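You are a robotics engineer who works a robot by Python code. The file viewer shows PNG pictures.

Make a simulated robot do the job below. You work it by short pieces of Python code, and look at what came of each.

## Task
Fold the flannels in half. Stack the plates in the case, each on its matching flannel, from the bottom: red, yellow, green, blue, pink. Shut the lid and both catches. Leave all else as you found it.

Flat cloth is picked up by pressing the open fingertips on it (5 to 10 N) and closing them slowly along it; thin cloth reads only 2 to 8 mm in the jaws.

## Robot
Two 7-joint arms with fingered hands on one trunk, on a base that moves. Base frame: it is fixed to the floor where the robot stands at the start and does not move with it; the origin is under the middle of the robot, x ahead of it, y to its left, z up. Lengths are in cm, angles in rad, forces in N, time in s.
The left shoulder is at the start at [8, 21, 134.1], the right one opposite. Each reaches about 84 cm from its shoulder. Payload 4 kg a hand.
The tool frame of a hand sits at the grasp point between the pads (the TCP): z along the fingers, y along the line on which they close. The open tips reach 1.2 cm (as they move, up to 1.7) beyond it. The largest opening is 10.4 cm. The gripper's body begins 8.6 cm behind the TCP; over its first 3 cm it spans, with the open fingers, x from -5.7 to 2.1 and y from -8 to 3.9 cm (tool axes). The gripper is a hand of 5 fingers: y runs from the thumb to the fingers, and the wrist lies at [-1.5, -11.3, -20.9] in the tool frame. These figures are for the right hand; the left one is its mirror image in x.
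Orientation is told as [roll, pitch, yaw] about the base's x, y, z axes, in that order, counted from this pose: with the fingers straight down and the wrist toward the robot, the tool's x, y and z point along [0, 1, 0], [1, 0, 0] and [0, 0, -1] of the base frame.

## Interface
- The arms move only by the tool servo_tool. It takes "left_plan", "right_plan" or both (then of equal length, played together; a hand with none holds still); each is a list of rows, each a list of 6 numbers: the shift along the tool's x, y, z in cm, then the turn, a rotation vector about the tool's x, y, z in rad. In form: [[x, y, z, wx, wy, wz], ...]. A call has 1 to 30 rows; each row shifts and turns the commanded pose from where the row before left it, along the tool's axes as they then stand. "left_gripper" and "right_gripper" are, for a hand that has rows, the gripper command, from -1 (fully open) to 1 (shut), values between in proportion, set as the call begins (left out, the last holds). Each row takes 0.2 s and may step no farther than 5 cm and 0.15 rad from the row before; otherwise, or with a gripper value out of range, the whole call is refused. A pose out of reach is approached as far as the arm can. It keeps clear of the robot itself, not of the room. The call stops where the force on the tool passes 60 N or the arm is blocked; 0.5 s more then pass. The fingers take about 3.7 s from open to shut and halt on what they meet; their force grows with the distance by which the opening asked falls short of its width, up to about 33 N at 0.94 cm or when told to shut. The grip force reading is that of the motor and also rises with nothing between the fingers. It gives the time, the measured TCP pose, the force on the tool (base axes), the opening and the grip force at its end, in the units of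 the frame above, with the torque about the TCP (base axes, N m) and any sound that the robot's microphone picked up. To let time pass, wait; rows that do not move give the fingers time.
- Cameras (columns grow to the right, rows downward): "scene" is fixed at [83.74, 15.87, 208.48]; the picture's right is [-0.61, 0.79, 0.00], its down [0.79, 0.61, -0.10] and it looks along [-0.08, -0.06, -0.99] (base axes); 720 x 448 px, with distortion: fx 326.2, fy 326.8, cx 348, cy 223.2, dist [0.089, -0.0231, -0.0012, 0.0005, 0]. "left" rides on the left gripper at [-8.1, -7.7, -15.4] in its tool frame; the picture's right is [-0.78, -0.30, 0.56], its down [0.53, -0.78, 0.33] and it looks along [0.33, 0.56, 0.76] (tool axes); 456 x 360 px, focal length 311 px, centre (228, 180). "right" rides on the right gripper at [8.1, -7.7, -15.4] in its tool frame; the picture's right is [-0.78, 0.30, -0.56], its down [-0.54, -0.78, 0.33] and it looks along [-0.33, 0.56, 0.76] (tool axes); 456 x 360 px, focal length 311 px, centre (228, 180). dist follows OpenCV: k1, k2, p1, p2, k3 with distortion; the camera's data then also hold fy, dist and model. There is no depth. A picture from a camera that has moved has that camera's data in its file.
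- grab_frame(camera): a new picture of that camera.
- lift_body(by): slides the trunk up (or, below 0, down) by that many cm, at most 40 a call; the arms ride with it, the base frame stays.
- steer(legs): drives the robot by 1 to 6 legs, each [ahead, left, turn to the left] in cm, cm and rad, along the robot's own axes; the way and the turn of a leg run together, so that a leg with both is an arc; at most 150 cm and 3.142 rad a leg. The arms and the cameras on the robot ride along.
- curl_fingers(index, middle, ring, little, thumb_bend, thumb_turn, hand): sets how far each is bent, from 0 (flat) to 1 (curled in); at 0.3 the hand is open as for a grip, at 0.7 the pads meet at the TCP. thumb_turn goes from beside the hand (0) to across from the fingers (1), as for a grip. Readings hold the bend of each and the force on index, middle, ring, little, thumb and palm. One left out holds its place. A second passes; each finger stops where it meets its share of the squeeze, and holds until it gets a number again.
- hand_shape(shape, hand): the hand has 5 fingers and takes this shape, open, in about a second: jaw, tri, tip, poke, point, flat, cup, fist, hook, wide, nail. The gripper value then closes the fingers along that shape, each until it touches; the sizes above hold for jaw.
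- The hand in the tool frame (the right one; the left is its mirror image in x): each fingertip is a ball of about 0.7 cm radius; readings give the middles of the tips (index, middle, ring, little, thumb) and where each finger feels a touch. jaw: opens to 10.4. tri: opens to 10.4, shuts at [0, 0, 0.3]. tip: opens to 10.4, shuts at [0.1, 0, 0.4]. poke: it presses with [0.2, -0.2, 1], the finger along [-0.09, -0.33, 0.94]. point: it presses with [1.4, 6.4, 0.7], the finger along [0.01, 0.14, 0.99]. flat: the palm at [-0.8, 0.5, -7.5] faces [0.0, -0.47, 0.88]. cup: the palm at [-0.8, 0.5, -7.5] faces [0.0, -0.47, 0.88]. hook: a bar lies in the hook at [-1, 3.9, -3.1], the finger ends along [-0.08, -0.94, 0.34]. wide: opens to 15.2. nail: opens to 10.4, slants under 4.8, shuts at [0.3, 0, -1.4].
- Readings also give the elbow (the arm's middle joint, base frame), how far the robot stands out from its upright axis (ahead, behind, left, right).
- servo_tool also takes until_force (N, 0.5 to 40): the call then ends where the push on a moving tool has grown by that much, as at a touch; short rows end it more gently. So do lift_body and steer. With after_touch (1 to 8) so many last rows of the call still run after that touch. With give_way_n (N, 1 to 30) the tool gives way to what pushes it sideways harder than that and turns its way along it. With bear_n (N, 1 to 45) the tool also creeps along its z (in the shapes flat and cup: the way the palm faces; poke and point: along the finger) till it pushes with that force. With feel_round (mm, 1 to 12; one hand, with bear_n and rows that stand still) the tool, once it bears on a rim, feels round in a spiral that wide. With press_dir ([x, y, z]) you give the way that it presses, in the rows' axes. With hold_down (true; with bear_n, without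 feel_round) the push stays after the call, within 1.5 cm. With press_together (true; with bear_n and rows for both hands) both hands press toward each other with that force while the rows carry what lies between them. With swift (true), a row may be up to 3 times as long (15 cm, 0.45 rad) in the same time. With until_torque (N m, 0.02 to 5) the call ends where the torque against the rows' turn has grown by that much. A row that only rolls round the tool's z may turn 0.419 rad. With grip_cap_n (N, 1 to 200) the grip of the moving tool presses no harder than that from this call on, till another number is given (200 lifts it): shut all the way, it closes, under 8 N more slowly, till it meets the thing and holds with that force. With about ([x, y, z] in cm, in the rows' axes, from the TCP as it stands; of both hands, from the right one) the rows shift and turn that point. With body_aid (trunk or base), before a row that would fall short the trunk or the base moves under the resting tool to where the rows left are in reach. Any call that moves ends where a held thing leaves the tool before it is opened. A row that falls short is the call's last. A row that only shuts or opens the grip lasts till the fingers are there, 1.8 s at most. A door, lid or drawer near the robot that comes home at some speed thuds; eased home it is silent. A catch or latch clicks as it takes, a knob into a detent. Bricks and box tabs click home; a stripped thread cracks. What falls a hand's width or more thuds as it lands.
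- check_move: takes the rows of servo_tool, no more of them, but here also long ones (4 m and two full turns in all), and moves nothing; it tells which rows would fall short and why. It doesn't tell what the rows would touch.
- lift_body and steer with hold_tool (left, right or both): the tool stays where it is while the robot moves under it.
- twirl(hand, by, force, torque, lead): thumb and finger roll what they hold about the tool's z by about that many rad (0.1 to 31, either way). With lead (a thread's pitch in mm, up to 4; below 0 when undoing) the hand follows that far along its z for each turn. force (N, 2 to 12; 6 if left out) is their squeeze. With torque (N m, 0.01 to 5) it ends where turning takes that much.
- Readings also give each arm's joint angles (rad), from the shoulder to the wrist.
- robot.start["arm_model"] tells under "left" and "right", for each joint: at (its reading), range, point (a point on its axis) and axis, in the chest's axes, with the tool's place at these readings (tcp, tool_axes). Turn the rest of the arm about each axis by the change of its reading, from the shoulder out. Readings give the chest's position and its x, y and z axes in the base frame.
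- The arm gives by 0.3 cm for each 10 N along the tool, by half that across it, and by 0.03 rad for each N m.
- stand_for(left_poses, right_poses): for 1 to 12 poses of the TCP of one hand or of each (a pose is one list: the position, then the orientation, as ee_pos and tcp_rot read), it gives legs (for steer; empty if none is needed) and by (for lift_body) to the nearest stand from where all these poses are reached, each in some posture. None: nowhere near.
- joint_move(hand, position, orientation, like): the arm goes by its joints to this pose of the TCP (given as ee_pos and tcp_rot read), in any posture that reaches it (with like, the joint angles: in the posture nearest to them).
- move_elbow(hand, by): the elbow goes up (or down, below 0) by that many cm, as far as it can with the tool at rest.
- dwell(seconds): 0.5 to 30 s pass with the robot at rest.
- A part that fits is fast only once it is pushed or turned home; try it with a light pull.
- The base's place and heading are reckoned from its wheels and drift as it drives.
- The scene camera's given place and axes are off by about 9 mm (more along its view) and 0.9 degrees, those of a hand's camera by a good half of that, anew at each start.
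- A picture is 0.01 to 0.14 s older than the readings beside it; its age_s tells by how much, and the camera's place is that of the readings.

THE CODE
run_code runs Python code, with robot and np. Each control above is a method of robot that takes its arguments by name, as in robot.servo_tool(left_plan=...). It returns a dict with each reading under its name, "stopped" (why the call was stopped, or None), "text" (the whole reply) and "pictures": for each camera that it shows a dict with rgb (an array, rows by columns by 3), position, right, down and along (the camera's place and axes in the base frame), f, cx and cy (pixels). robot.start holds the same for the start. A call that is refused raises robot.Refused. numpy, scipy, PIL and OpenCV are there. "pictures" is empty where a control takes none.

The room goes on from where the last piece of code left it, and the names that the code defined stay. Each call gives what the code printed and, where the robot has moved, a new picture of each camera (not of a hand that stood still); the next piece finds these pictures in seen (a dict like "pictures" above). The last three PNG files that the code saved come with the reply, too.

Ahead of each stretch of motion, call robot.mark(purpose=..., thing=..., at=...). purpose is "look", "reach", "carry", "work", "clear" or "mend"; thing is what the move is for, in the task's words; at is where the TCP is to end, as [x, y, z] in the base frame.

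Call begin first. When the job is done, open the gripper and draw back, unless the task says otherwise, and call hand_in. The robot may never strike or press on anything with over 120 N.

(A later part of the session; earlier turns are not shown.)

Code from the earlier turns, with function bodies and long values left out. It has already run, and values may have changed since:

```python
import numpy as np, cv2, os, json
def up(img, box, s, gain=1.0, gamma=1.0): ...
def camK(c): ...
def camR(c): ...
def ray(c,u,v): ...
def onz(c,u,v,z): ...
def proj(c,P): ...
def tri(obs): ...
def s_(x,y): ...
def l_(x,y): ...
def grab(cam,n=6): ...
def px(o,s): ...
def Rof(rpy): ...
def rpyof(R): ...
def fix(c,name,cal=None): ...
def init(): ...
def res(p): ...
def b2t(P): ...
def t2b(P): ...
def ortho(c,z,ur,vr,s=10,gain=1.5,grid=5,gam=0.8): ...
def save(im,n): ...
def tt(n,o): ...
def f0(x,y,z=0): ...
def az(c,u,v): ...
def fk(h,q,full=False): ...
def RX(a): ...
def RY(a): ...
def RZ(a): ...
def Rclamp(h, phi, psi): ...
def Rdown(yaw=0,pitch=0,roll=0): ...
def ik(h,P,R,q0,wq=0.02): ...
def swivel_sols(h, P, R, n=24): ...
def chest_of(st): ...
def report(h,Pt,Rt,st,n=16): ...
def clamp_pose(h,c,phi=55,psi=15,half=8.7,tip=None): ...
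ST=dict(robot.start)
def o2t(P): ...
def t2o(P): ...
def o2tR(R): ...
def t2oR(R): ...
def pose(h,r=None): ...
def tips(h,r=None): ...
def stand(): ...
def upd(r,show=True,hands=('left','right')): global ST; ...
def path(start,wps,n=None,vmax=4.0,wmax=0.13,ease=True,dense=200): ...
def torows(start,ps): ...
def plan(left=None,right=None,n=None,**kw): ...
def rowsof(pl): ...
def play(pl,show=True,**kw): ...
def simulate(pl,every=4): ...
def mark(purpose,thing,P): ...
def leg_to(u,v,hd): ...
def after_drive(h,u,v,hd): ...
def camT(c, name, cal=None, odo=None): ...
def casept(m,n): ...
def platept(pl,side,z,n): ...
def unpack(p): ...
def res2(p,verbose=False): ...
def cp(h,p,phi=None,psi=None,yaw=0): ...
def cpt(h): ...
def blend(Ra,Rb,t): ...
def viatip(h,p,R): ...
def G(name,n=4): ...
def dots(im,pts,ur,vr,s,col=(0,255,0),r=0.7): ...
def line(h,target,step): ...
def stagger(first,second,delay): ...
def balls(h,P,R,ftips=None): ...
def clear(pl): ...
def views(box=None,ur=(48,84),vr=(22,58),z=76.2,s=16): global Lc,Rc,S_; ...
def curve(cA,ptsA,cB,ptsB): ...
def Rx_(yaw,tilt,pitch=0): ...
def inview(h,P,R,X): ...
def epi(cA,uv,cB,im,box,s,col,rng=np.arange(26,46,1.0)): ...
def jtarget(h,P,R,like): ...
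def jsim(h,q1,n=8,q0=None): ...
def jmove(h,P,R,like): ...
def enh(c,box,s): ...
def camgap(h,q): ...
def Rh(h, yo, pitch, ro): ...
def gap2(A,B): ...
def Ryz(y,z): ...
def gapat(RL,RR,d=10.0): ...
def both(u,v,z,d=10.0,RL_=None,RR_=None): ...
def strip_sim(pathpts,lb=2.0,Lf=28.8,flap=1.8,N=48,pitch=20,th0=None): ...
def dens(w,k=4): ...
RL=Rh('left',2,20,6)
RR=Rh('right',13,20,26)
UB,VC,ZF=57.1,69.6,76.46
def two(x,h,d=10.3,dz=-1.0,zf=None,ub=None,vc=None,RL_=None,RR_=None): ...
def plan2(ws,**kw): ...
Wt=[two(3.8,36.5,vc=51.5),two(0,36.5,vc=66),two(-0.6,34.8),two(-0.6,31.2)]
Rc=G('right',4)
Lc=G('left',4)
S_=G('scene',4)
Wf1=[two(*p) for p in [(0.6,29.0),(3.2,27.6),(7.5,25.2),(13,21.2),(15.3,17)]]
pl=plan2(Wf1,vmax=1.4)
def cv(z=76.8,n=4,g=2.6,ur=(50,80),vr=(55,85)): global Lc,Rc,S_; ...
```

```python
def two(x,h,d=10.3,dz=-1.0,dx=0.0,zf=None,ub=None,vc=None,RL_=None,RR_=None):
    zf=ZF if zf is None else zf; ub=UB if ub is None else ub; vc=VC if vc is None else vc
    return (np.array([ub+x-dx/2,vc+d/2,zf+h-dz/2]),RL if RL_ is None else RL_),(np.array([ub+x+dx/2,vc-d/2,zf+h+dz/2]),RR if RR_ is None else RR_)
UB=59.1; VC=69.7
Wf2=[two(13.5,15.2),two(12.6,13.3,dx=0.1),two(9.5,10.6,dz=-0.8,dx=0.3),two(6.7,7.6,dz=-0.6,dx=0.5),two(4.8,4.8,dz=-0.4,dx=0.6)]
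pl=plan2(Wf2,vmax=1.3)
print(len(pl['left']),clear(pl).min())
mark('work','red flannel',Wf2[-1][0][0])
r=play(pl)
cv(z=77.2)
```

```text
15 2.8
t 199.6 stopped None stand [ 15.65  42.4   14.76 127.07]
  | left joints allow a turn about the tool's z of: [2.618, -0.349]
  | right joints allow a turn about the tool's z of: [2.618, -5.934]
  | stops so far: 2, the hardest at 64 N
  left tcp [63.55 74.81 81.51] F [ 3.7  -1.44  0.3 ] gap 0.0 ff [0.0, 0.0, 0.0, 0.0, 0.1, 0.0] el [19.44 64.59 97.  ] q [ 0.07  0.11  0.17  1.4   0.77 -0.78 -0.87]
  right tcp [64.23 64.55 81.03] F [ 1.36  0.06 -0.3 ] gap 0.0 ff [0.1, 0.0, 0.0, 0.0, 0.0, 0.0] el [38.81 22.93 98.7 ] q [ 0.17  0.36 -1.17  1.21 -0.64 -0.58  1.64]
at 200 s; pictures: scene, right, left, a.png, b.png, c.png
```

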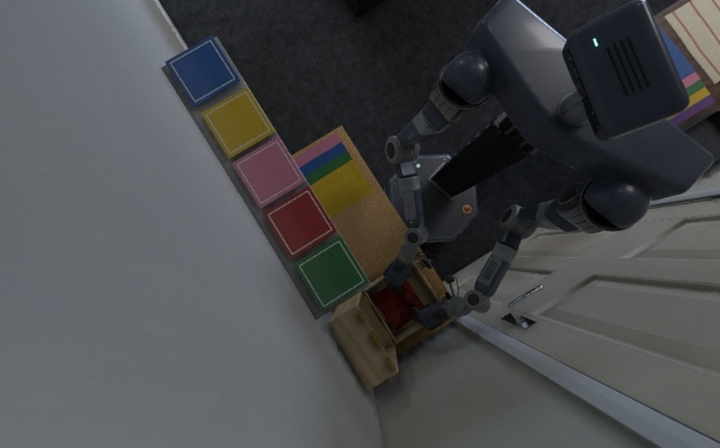

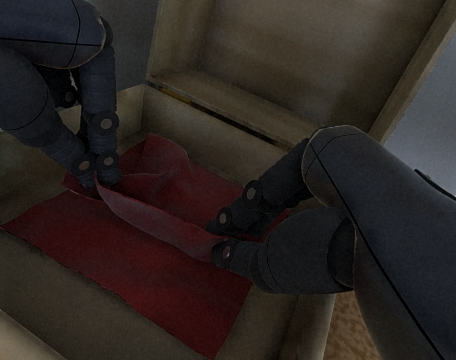

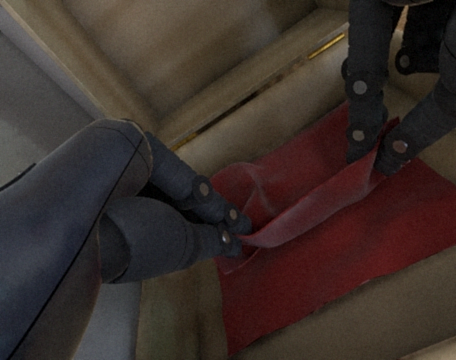

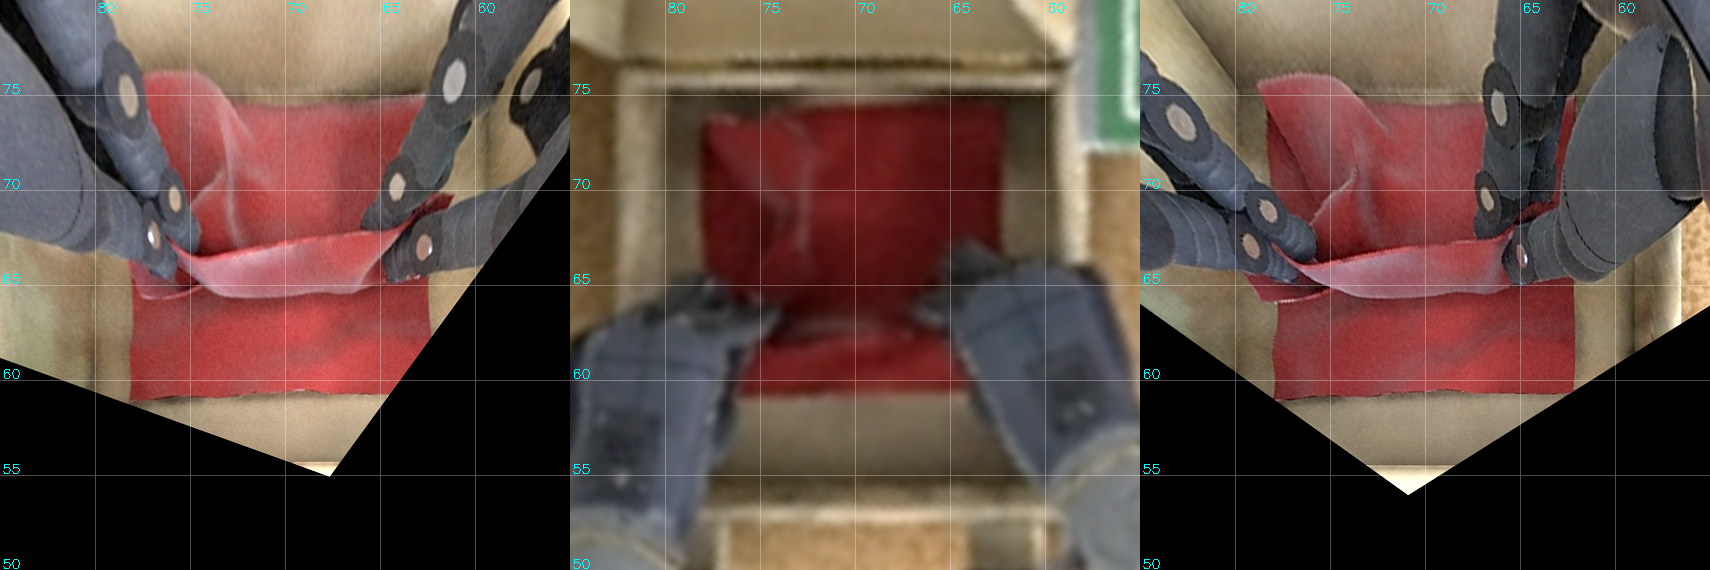

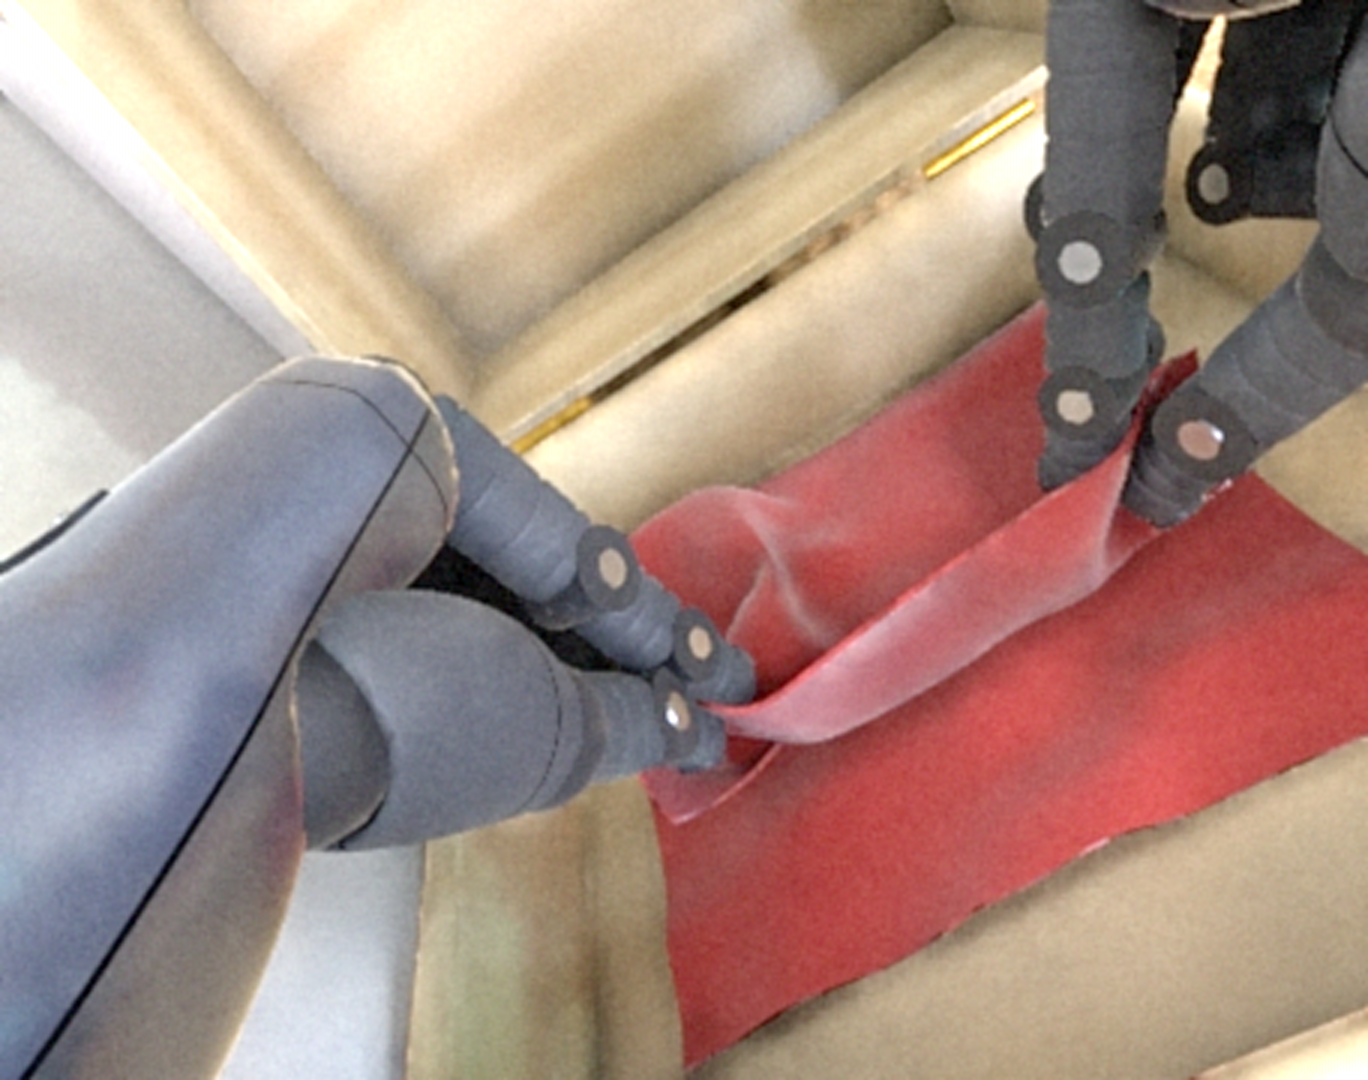

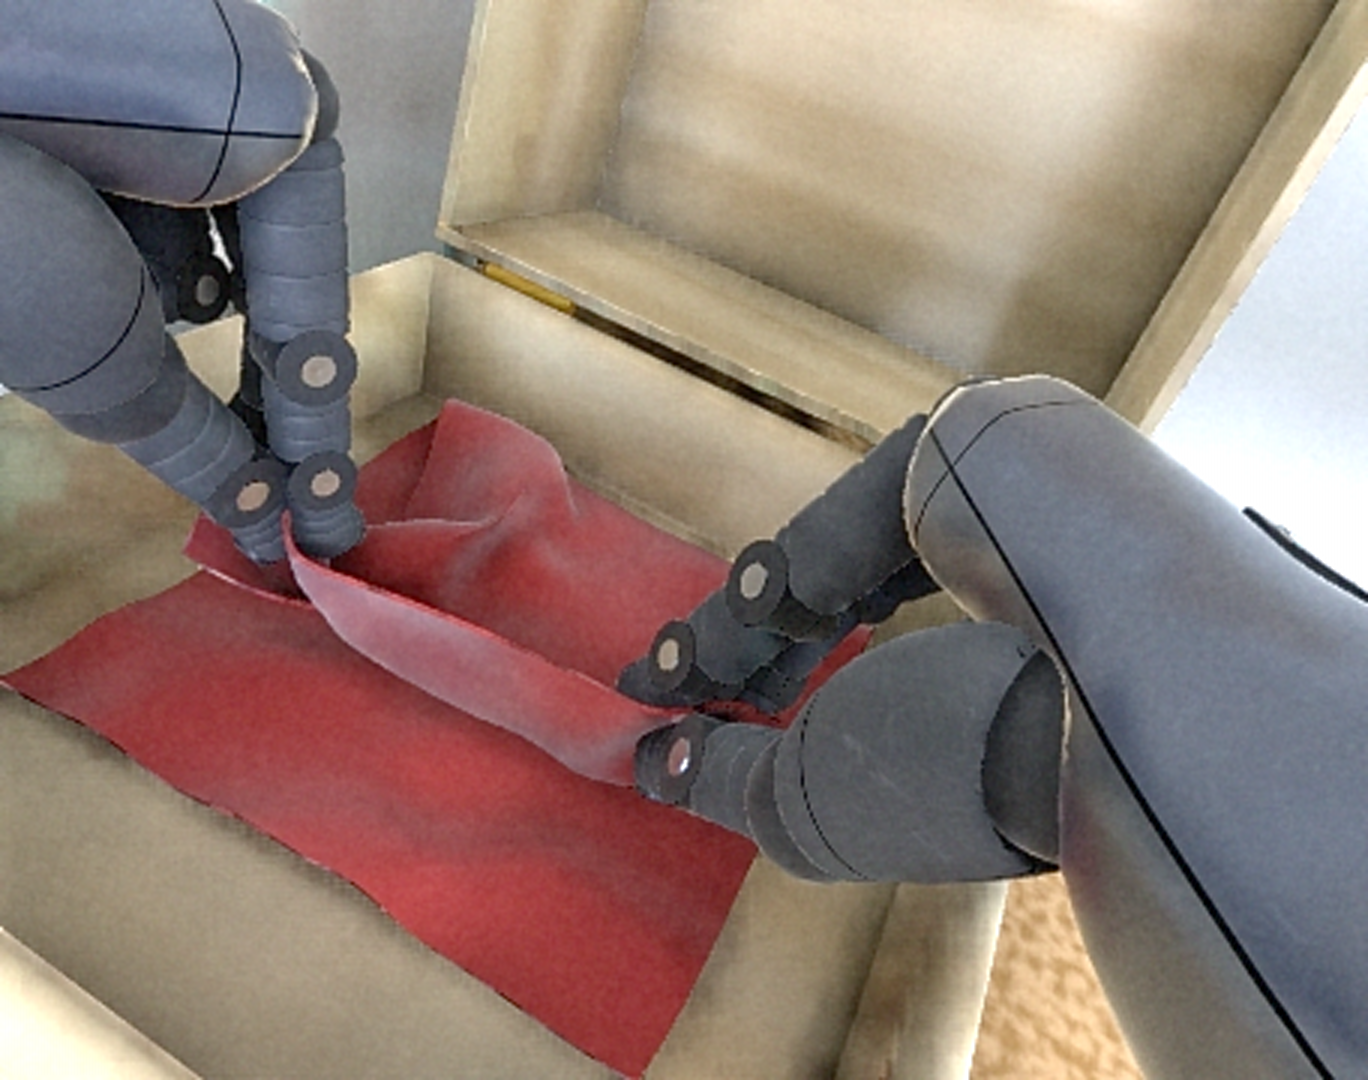

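```python
Wf3=[two(3.2,4.2,d=10.7,dz=0.0,dx=0.5,vc=69.9)]
pl=plan2(Wf3,vmax=0.6,ease=False)
for h in ('left','right'):
    P_,R_=pl[h][-1]; m=np.array([1 if h=='right' else -1,1,1])
    print(h,[np.round(P_+R_@(np.array(p)*m),1) for p in [(-4.4,1.5,-4.2),(-5.8,0,-8),(0,-6,-11),(0,-3.5,-5)]])
mark('work','red flannel',Wf3[-1][0][0])
r=play(pl)
cv(z=77.2)
```

```text
left [array([62.4, 80.1, 84.7]), array([59.8, 81.9, 87.6]), array([52.7, 76.7, 88.9]), array([57.1, 75.9, 84.1])]
right [array([64.6, 59.1, 82.9]), array([63. , 55.7, 85. ]), array([54.8, 57.8, 87.9]), array([58.3, 61.3, 83.7])]
t 200.6 stopped None stand [ 15.65  42.4   14.76 127.07]
  | left joints allow a turn about the tool's z of: [2.618, -0.349]
  | right joints allow a turn about the tool's z of: [2.443, -5.934]
  | stops so far: 2, the hardest at 64 N
  left tcp [62.04 75.33 80.69] F [ 1.43 -1.93  0.7 ] gap 0.0 ff [0.1, 0.0, 0.0, 0.1, 0.1, 0.1] el [18.31 64.18 97.  ] q [ 0.09  0.07  0.18  1.41  0.81 -0.78 -0.94]
  right tcp [62.53 64.54 80.66] F [ 1.35  1.86 -0.5 ] gap 0.0 ff [0.0, 0.0, 0.1, 0.1, 0.1, 0.0] el [37.27 22.79 98.2 ] q [ 0.18  0.3  -1.17  1.23 -0.71 -0.58  1.67]
at 201 s; pictures: scene, right, left, a.png, b.png, c.png
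```

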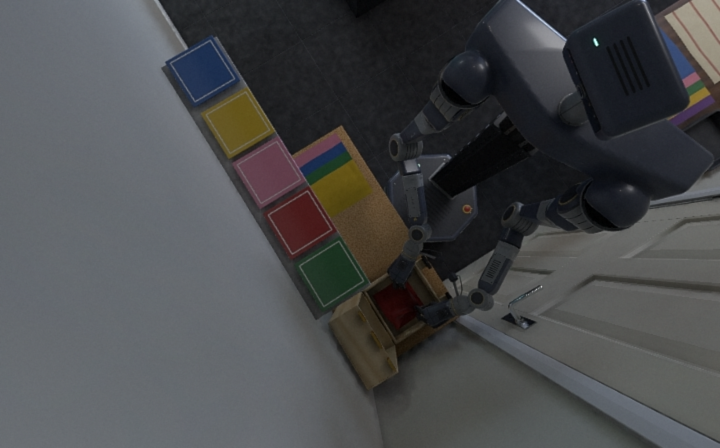

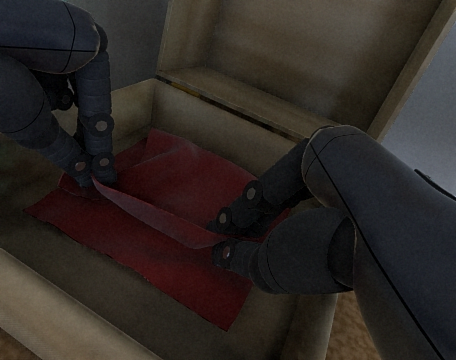

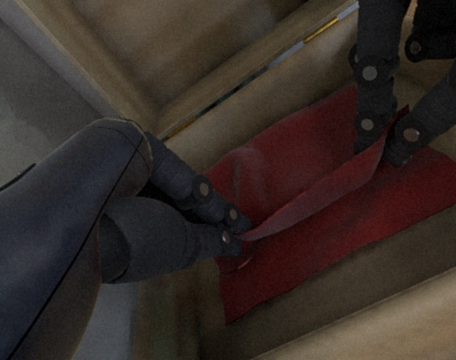

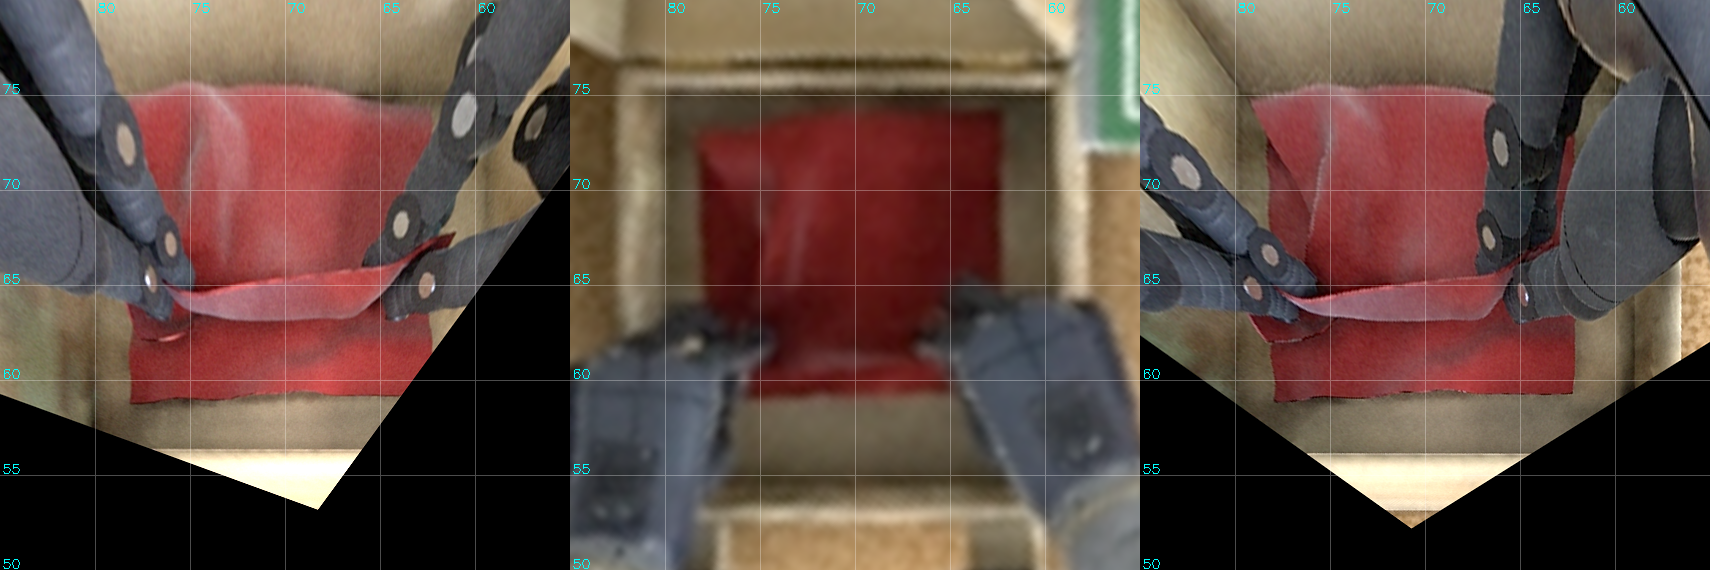

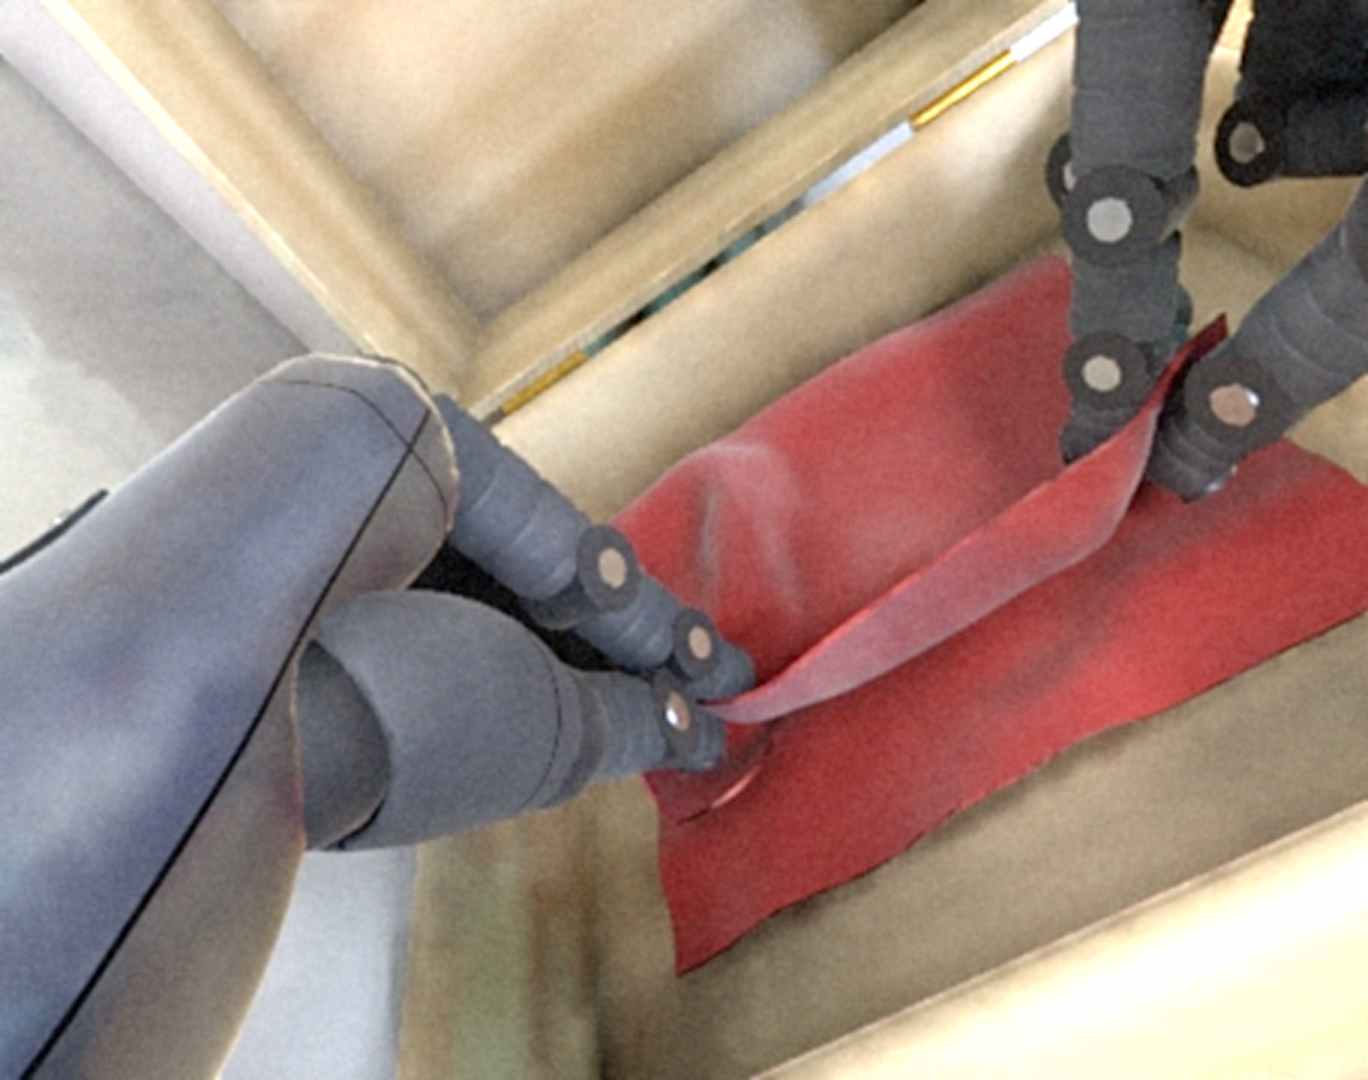

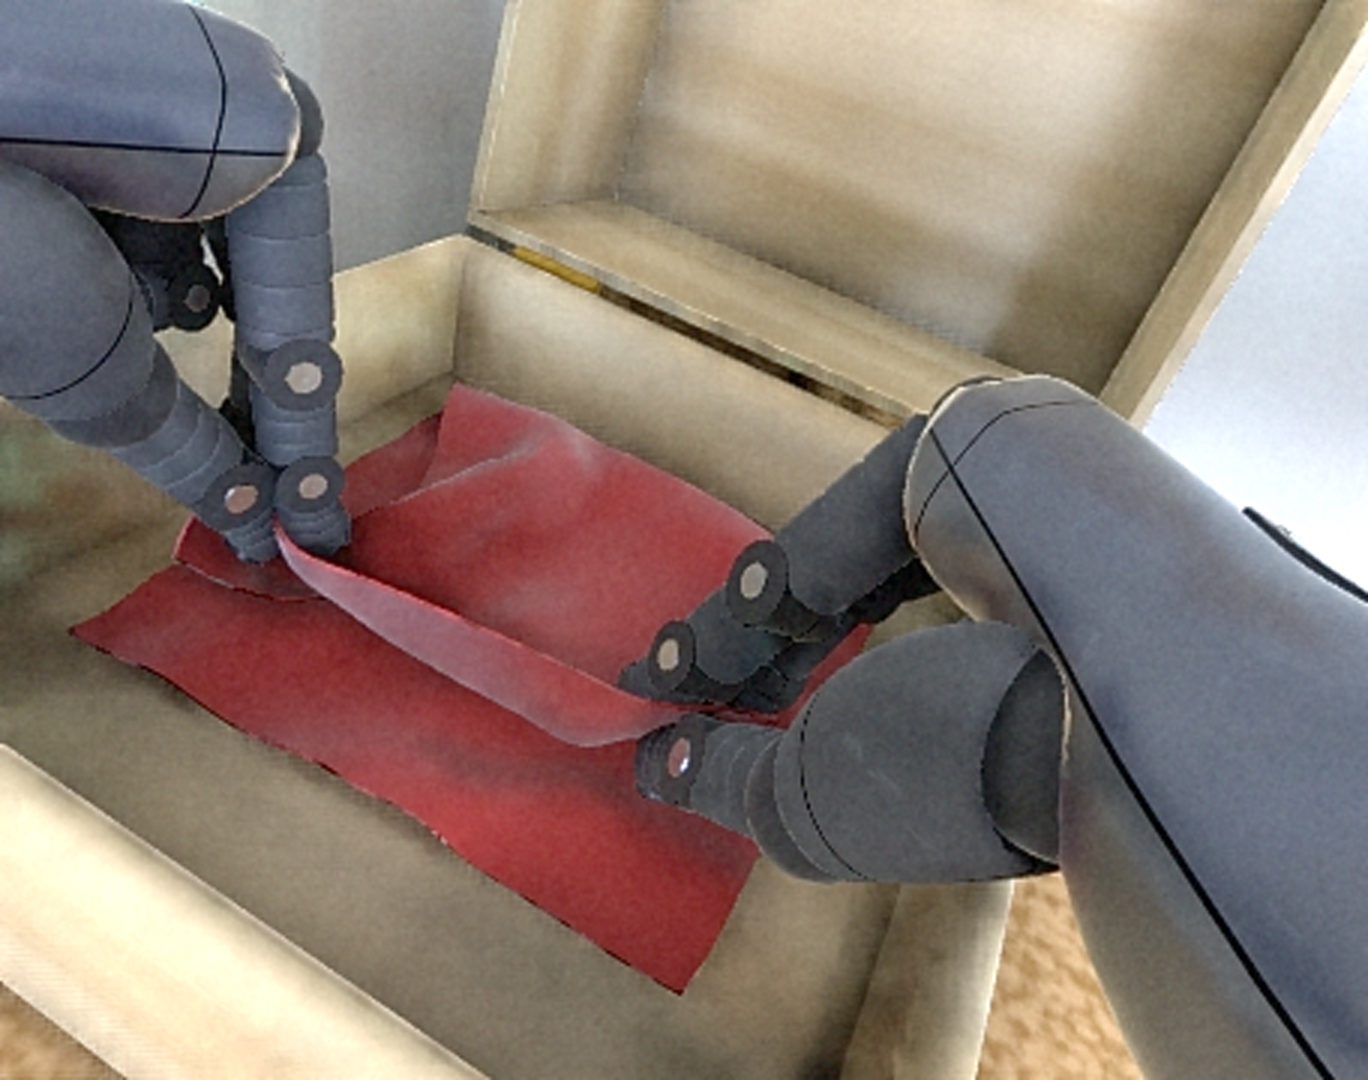

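```python
def rel(h,d):
    P_,R_=pose(h); return (P_+np.array(d,float),R_)
steps=[(0,0,0),(0,0,0),(0,0,0),(-0.3,0,0.05),(-0.8,0,0.15),(-1.4,0,0.4),(-2.0,0,0.9),(-2.4,0,1.8),(-2.6,0,3.2),(-2.6,0,5),(-2.6,0,7),(-2.6,0,8.5),(-2.6,0,9.2)]
pl={h:[rel(h,d) for d in steps] for h in ('left','right')}
mark('clear','red flannel',pl['left'][-1][0])
r=play(pl,left_gripper=0.45,right_gripper=0.45)
cv(z=77.0)
```

```text
t 204.5 stopped None stand [ 15.65  42.4   14.76 127.06]
  | left joints allow a turn about the tool's z of: [3.316, -4.189]
  | right joints allow a turn about the tool's z of: [3.316, -6.109]
  | stops so far: 2, the hardest at 64 N
  left tcp [59.47 75.32 89.9 ] F [ 2.3  -2.26  0.4 ] gap 2.91 ff [0.1, 0.0, 0.0, 0.0, 0.1, 0.1] el [17.47 63.87 97.  ] q [ 0.12  0.04  0.2   1.75  0.68 -1.04 -0.72]
  right tcp [59.88 64.5  89.88] F [1.57 0.67 0.1 ] gap 3.0 ff [0.0, 0.1, 0.1, 0.1, 0.0, 0.0] el [36.53 22.19 98.  ] q [ 0.24  0.28 -1.21  1.58 -0.49 -0.83  1.36]
at 204 s; pictures: scene, right, left, a.png, b.png, c.png
```

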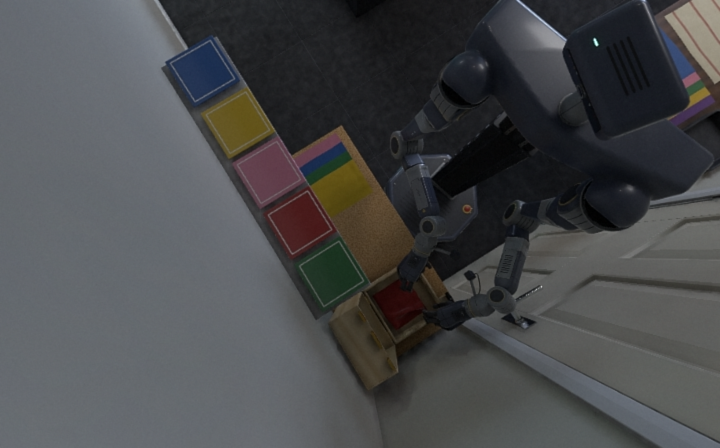

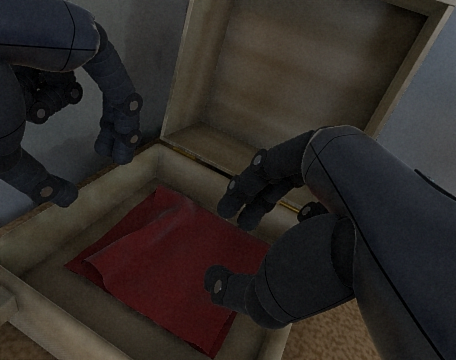

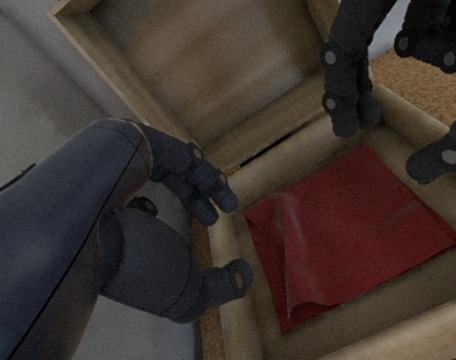

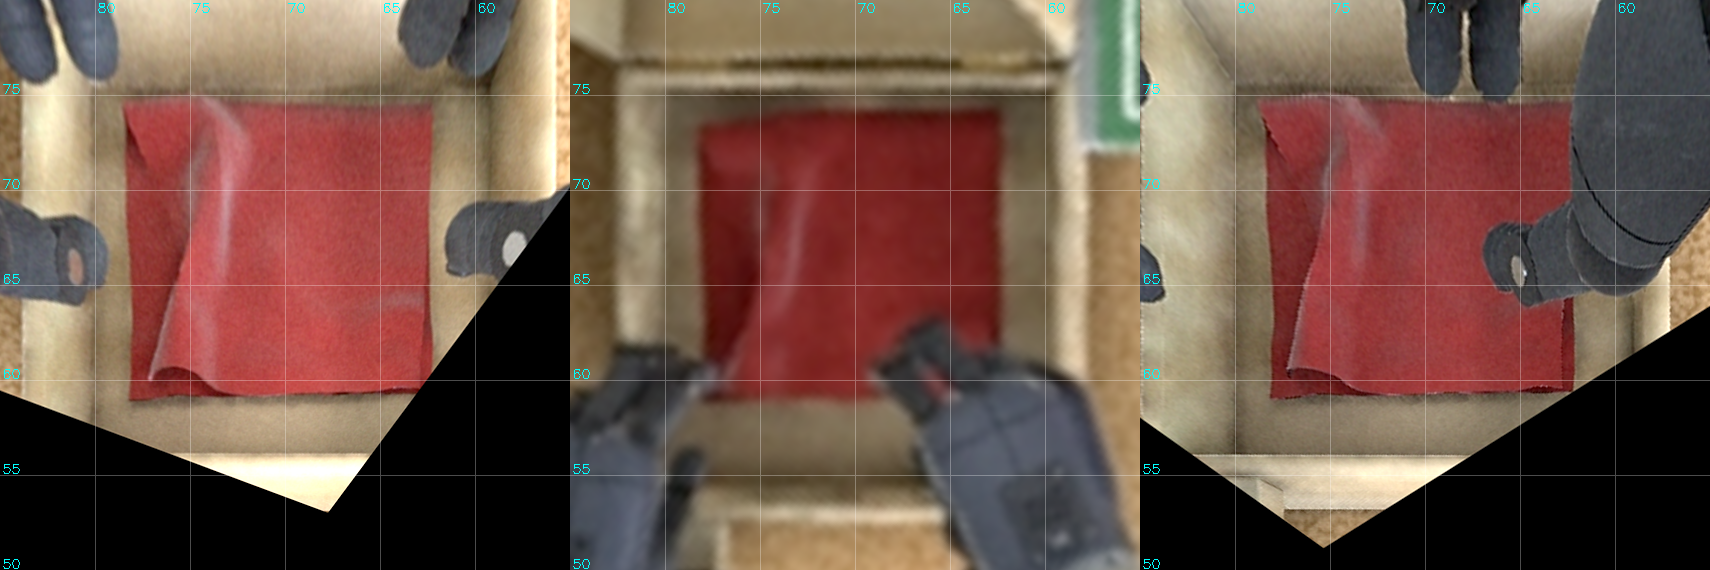

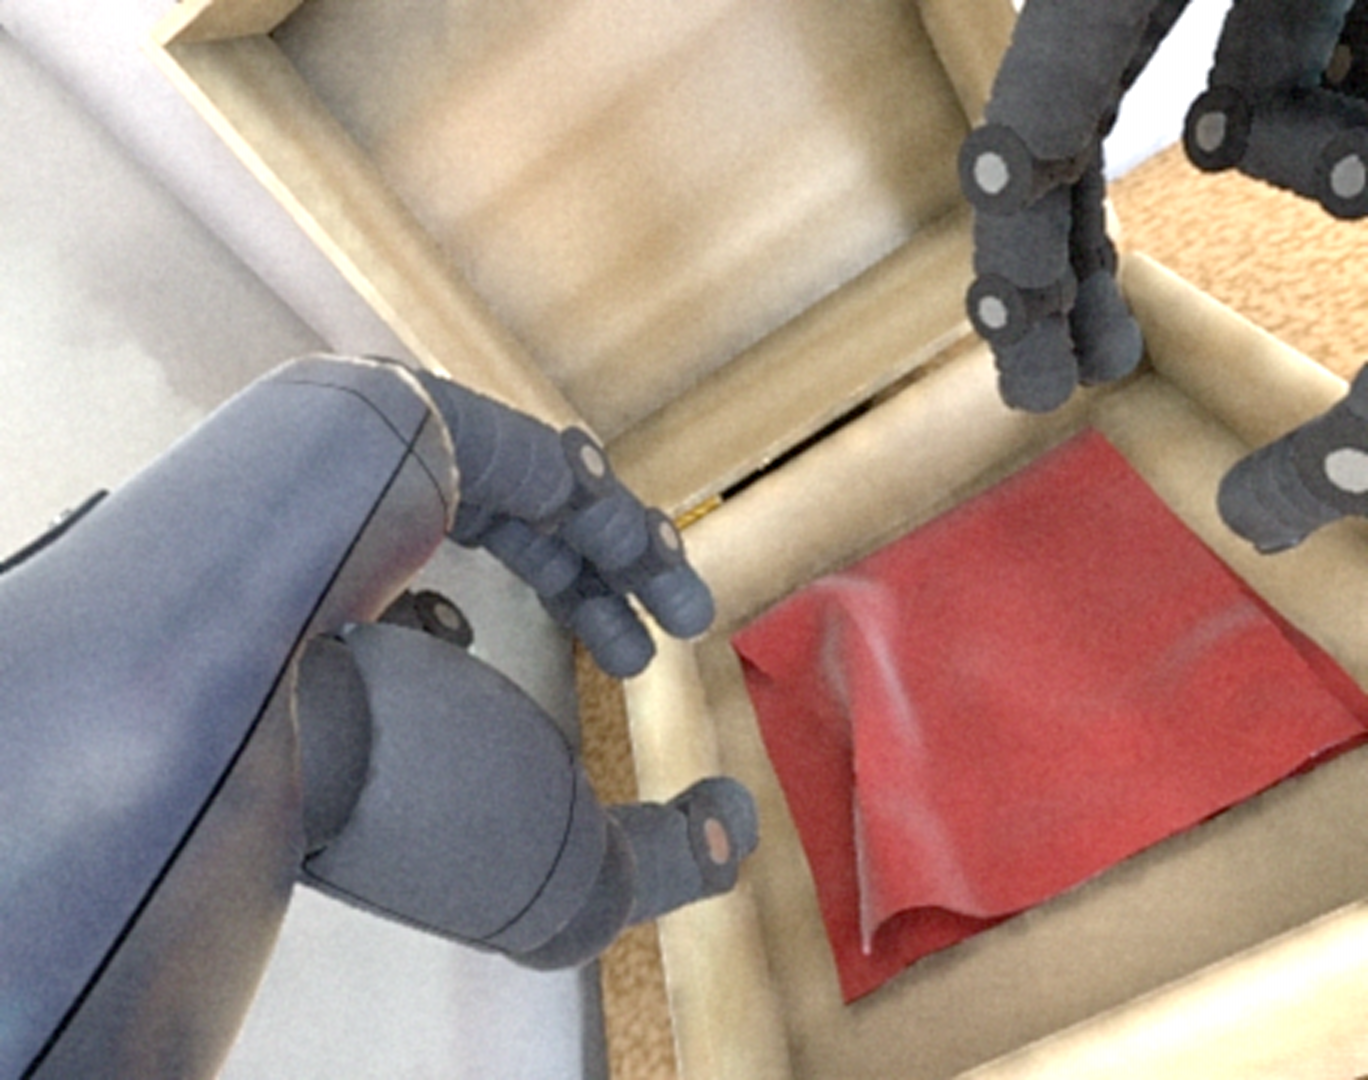

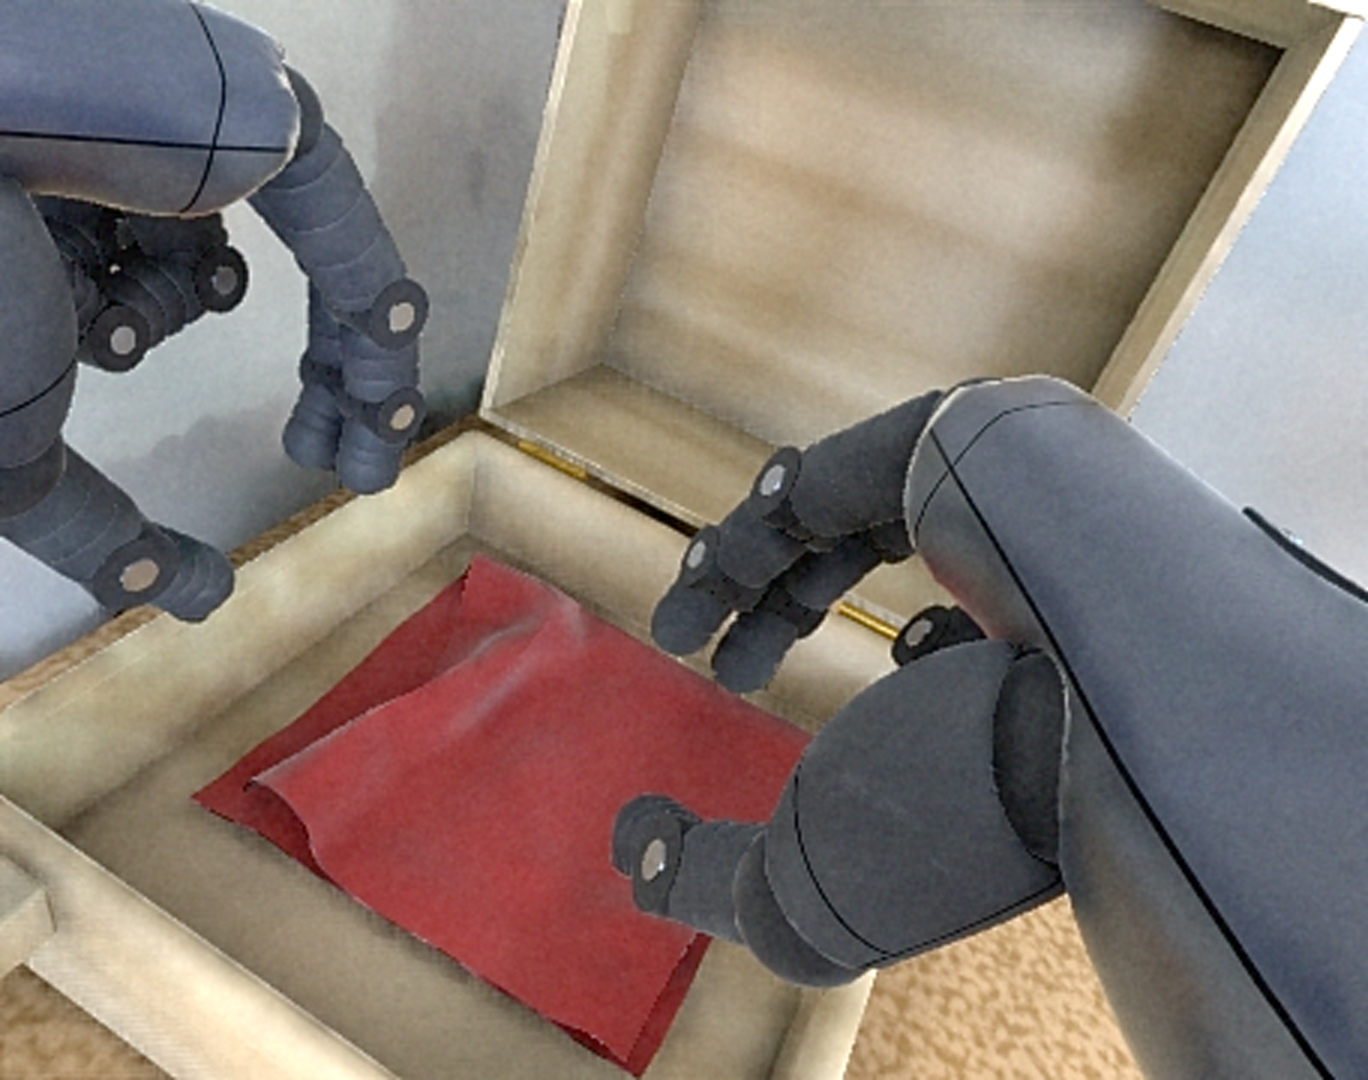

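```python
Rc=G('right',10);Lc=G('left',10)
save(up(Lc['rgb'],(225,175,345,345),8,3.0,0.8),'a.png'); save(up(Rc['rgb'],(50,170,220,310),8,3.2,0.8),'b.png')
print(b2t(Lc['position']),b2t(Rc['position']))
```

```text
[ 46.4   69.34 102.31] [ 46.61  62.16 103.73]
at 204 s; pictures: a.png, b.png
```

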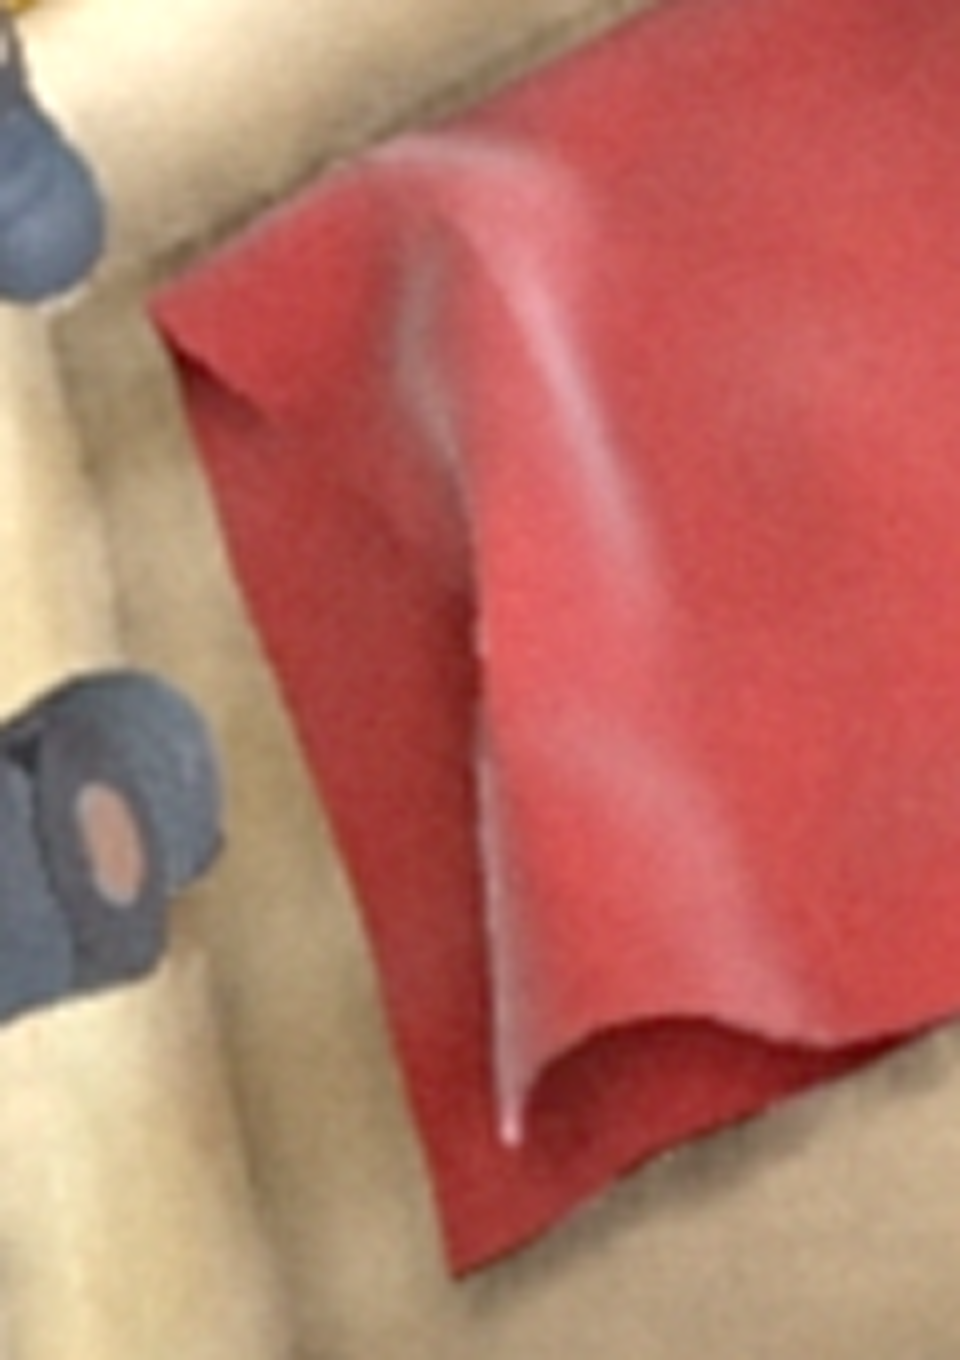

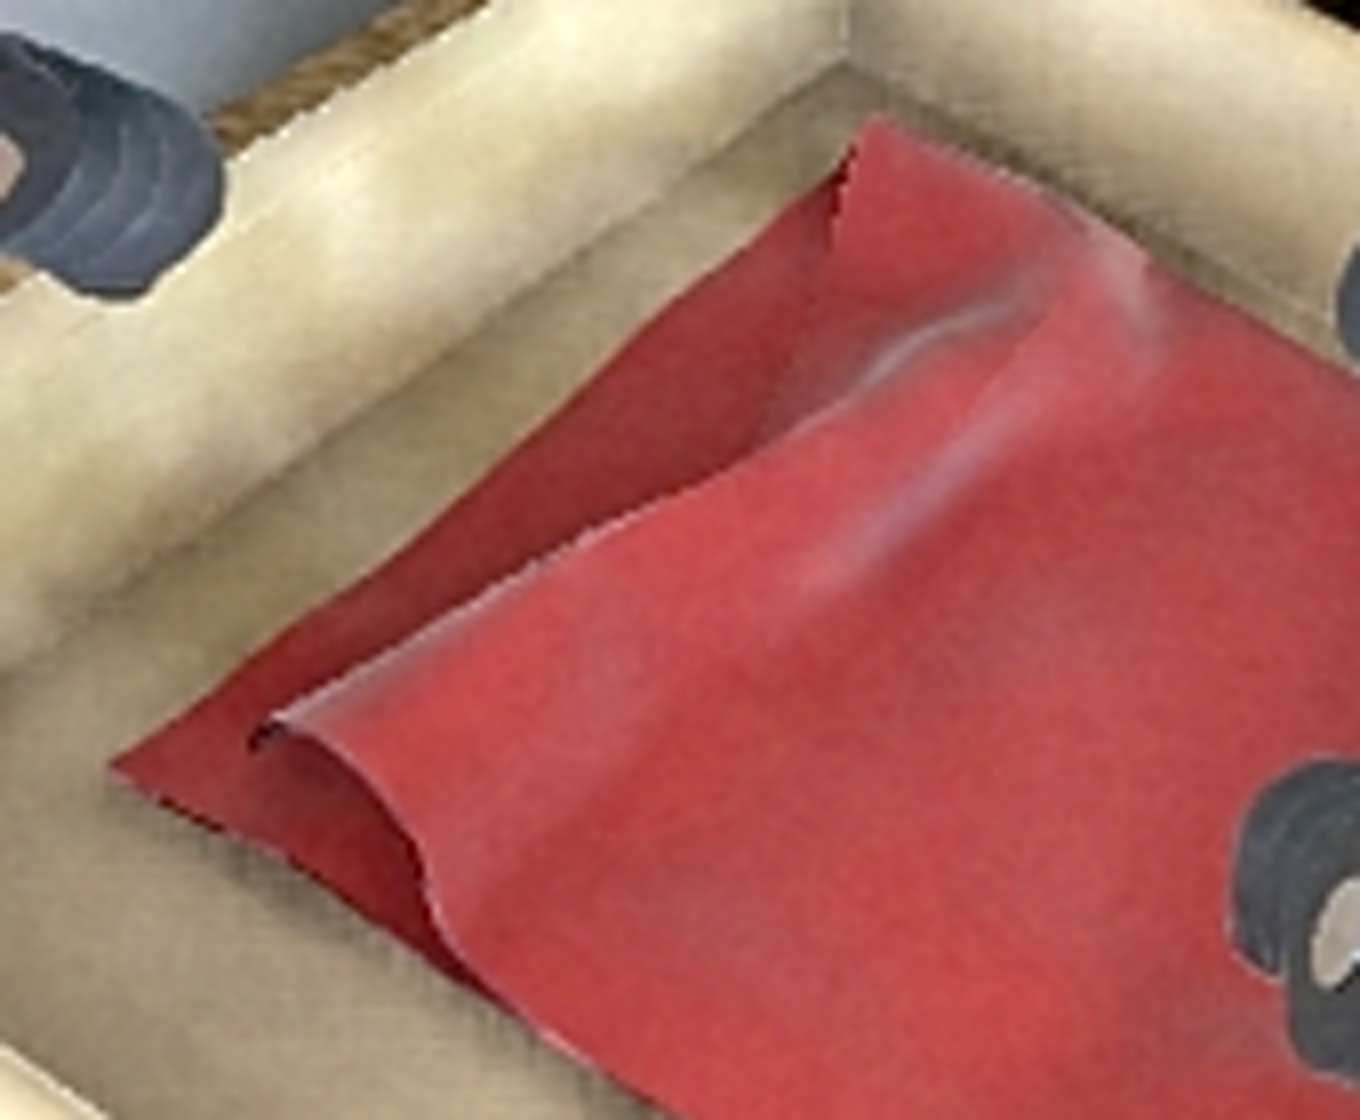

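```python
pL=px((225,175),8); pR=px((50,170),8); p3_=px((0,0),3)
for nm,a,b in [('top corner',(512,1143),(252,748)),('bottom corner',(455,1278),(110,768)),('fold corner',(150,305),(875,115)),('arch top',(660,1016),(365,775)),('arch foot',(840,1045),(450,960))]:
    P_,e=tri([(Lc,*pL(*a)),(Rc,*pR(*b))]); print(nm,b2t(P_),e)
print('ridge'); _=curve(Rc,[pR(*p) for p in [(400,655),(520,580),(650,505),(780,440),(880,370)]],Lc,[pL(*p) for p in [(505,1100),(485,900),(478,700),(472,520),(440,400),(420,280)]])
def onplane(c,u,v,P0,n):
    o=b2t(c['position']); d=b2t(ray(c,u,v)); return o+d*((P0-o)@n)/(d@n)
PLh,RLh=pose('left')
print('tips tool',np.array(ST['left_fingertips']))
P_,e=tri([(Lc,*p3_(715,840)),(Rc,*p3_(140,575))]); print('IP disc',RLh.T@(b2t(P_)-PLh),e)
for p in [(232,580),(205,620),(160,605),(110,612),(75,580),(0,520),(0,490),(60,450),(130,505),(190,535)]:
    print(p,RLh.T@(onplane(Rc,*p3_(*p),PLh,RLh[:,0])-PLh))
```

```text
top corner [60.18 77.22 76.79] [array([-0.4, -0.7]), array([-0.4,  0.6])]
bottom corner [59.19 78.35 76.6 ] [array([-0.2, -0.4]), array([-0.2,  0.3])]
fold corner [73.77 78.24 77.76] [array([-0.5, -0.6]), array([-0.2,  0.6])]
arch top [59.22 74.55 79.51] [array([-0.5, -0.8]), array([-0.4,  0.7])]
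arch foot [59.47 73.49 76.83] [array([0.3, 0.4]), array([ 0.2, -0.4])]
ridge
[61.88 76.57 77.4 ] [array([-0.1,  0.2]), array([-0.1, -0.2])]
[63.05 75.78 78.35] [array([ 0.1, -0.1]), array([0.1, 0.1])]
[64.53 75.08 78.88] [array([-0. ,  0.1]), array([-0.1, -0.1])]
[66.48 74.57 78.83] [array([-0.,  0.]), array([-0., -0.])]
[68.47 74.4  78.7 ] [array([-0.1,  0.1]), array([-0.1, -0.1])]
tips tool [[-0.88  2.24  0.41]
 [ 0.98  2.18  0.38]
 [ 2.53 -0.72 -5.63]
 [ 3.71 -0.93 -6.2 ]
 [-0.03 -2.16  0.29]]
IP disc [-0.41 -3.2  -1.04] [array([-0.2, -0.3]), array([-0.1,  0.3])]
(232, 580) [-0.   -1.64  1.25]
(205, 620) [ 0.   -2.61  1.62]
(160, 605) [ 0.   -3.15  0.35]
(110, 612) [ 0.   -3.95 -0.41]
(75, 580) [-0.   -4.03 -1.6 ]
(0, 520) [-0.   -4.28 -3.63]
(0, 490) [-0.   -3.97 -4.11]
(60, 450) [-0.   -2.84 -4.06]
(130, 505) [-0.   -2.45 -2.18]
(190, 535) [-0.   -1.84 -0.6 ]
at 204 s; pictures: none, as the robot has not moved
```

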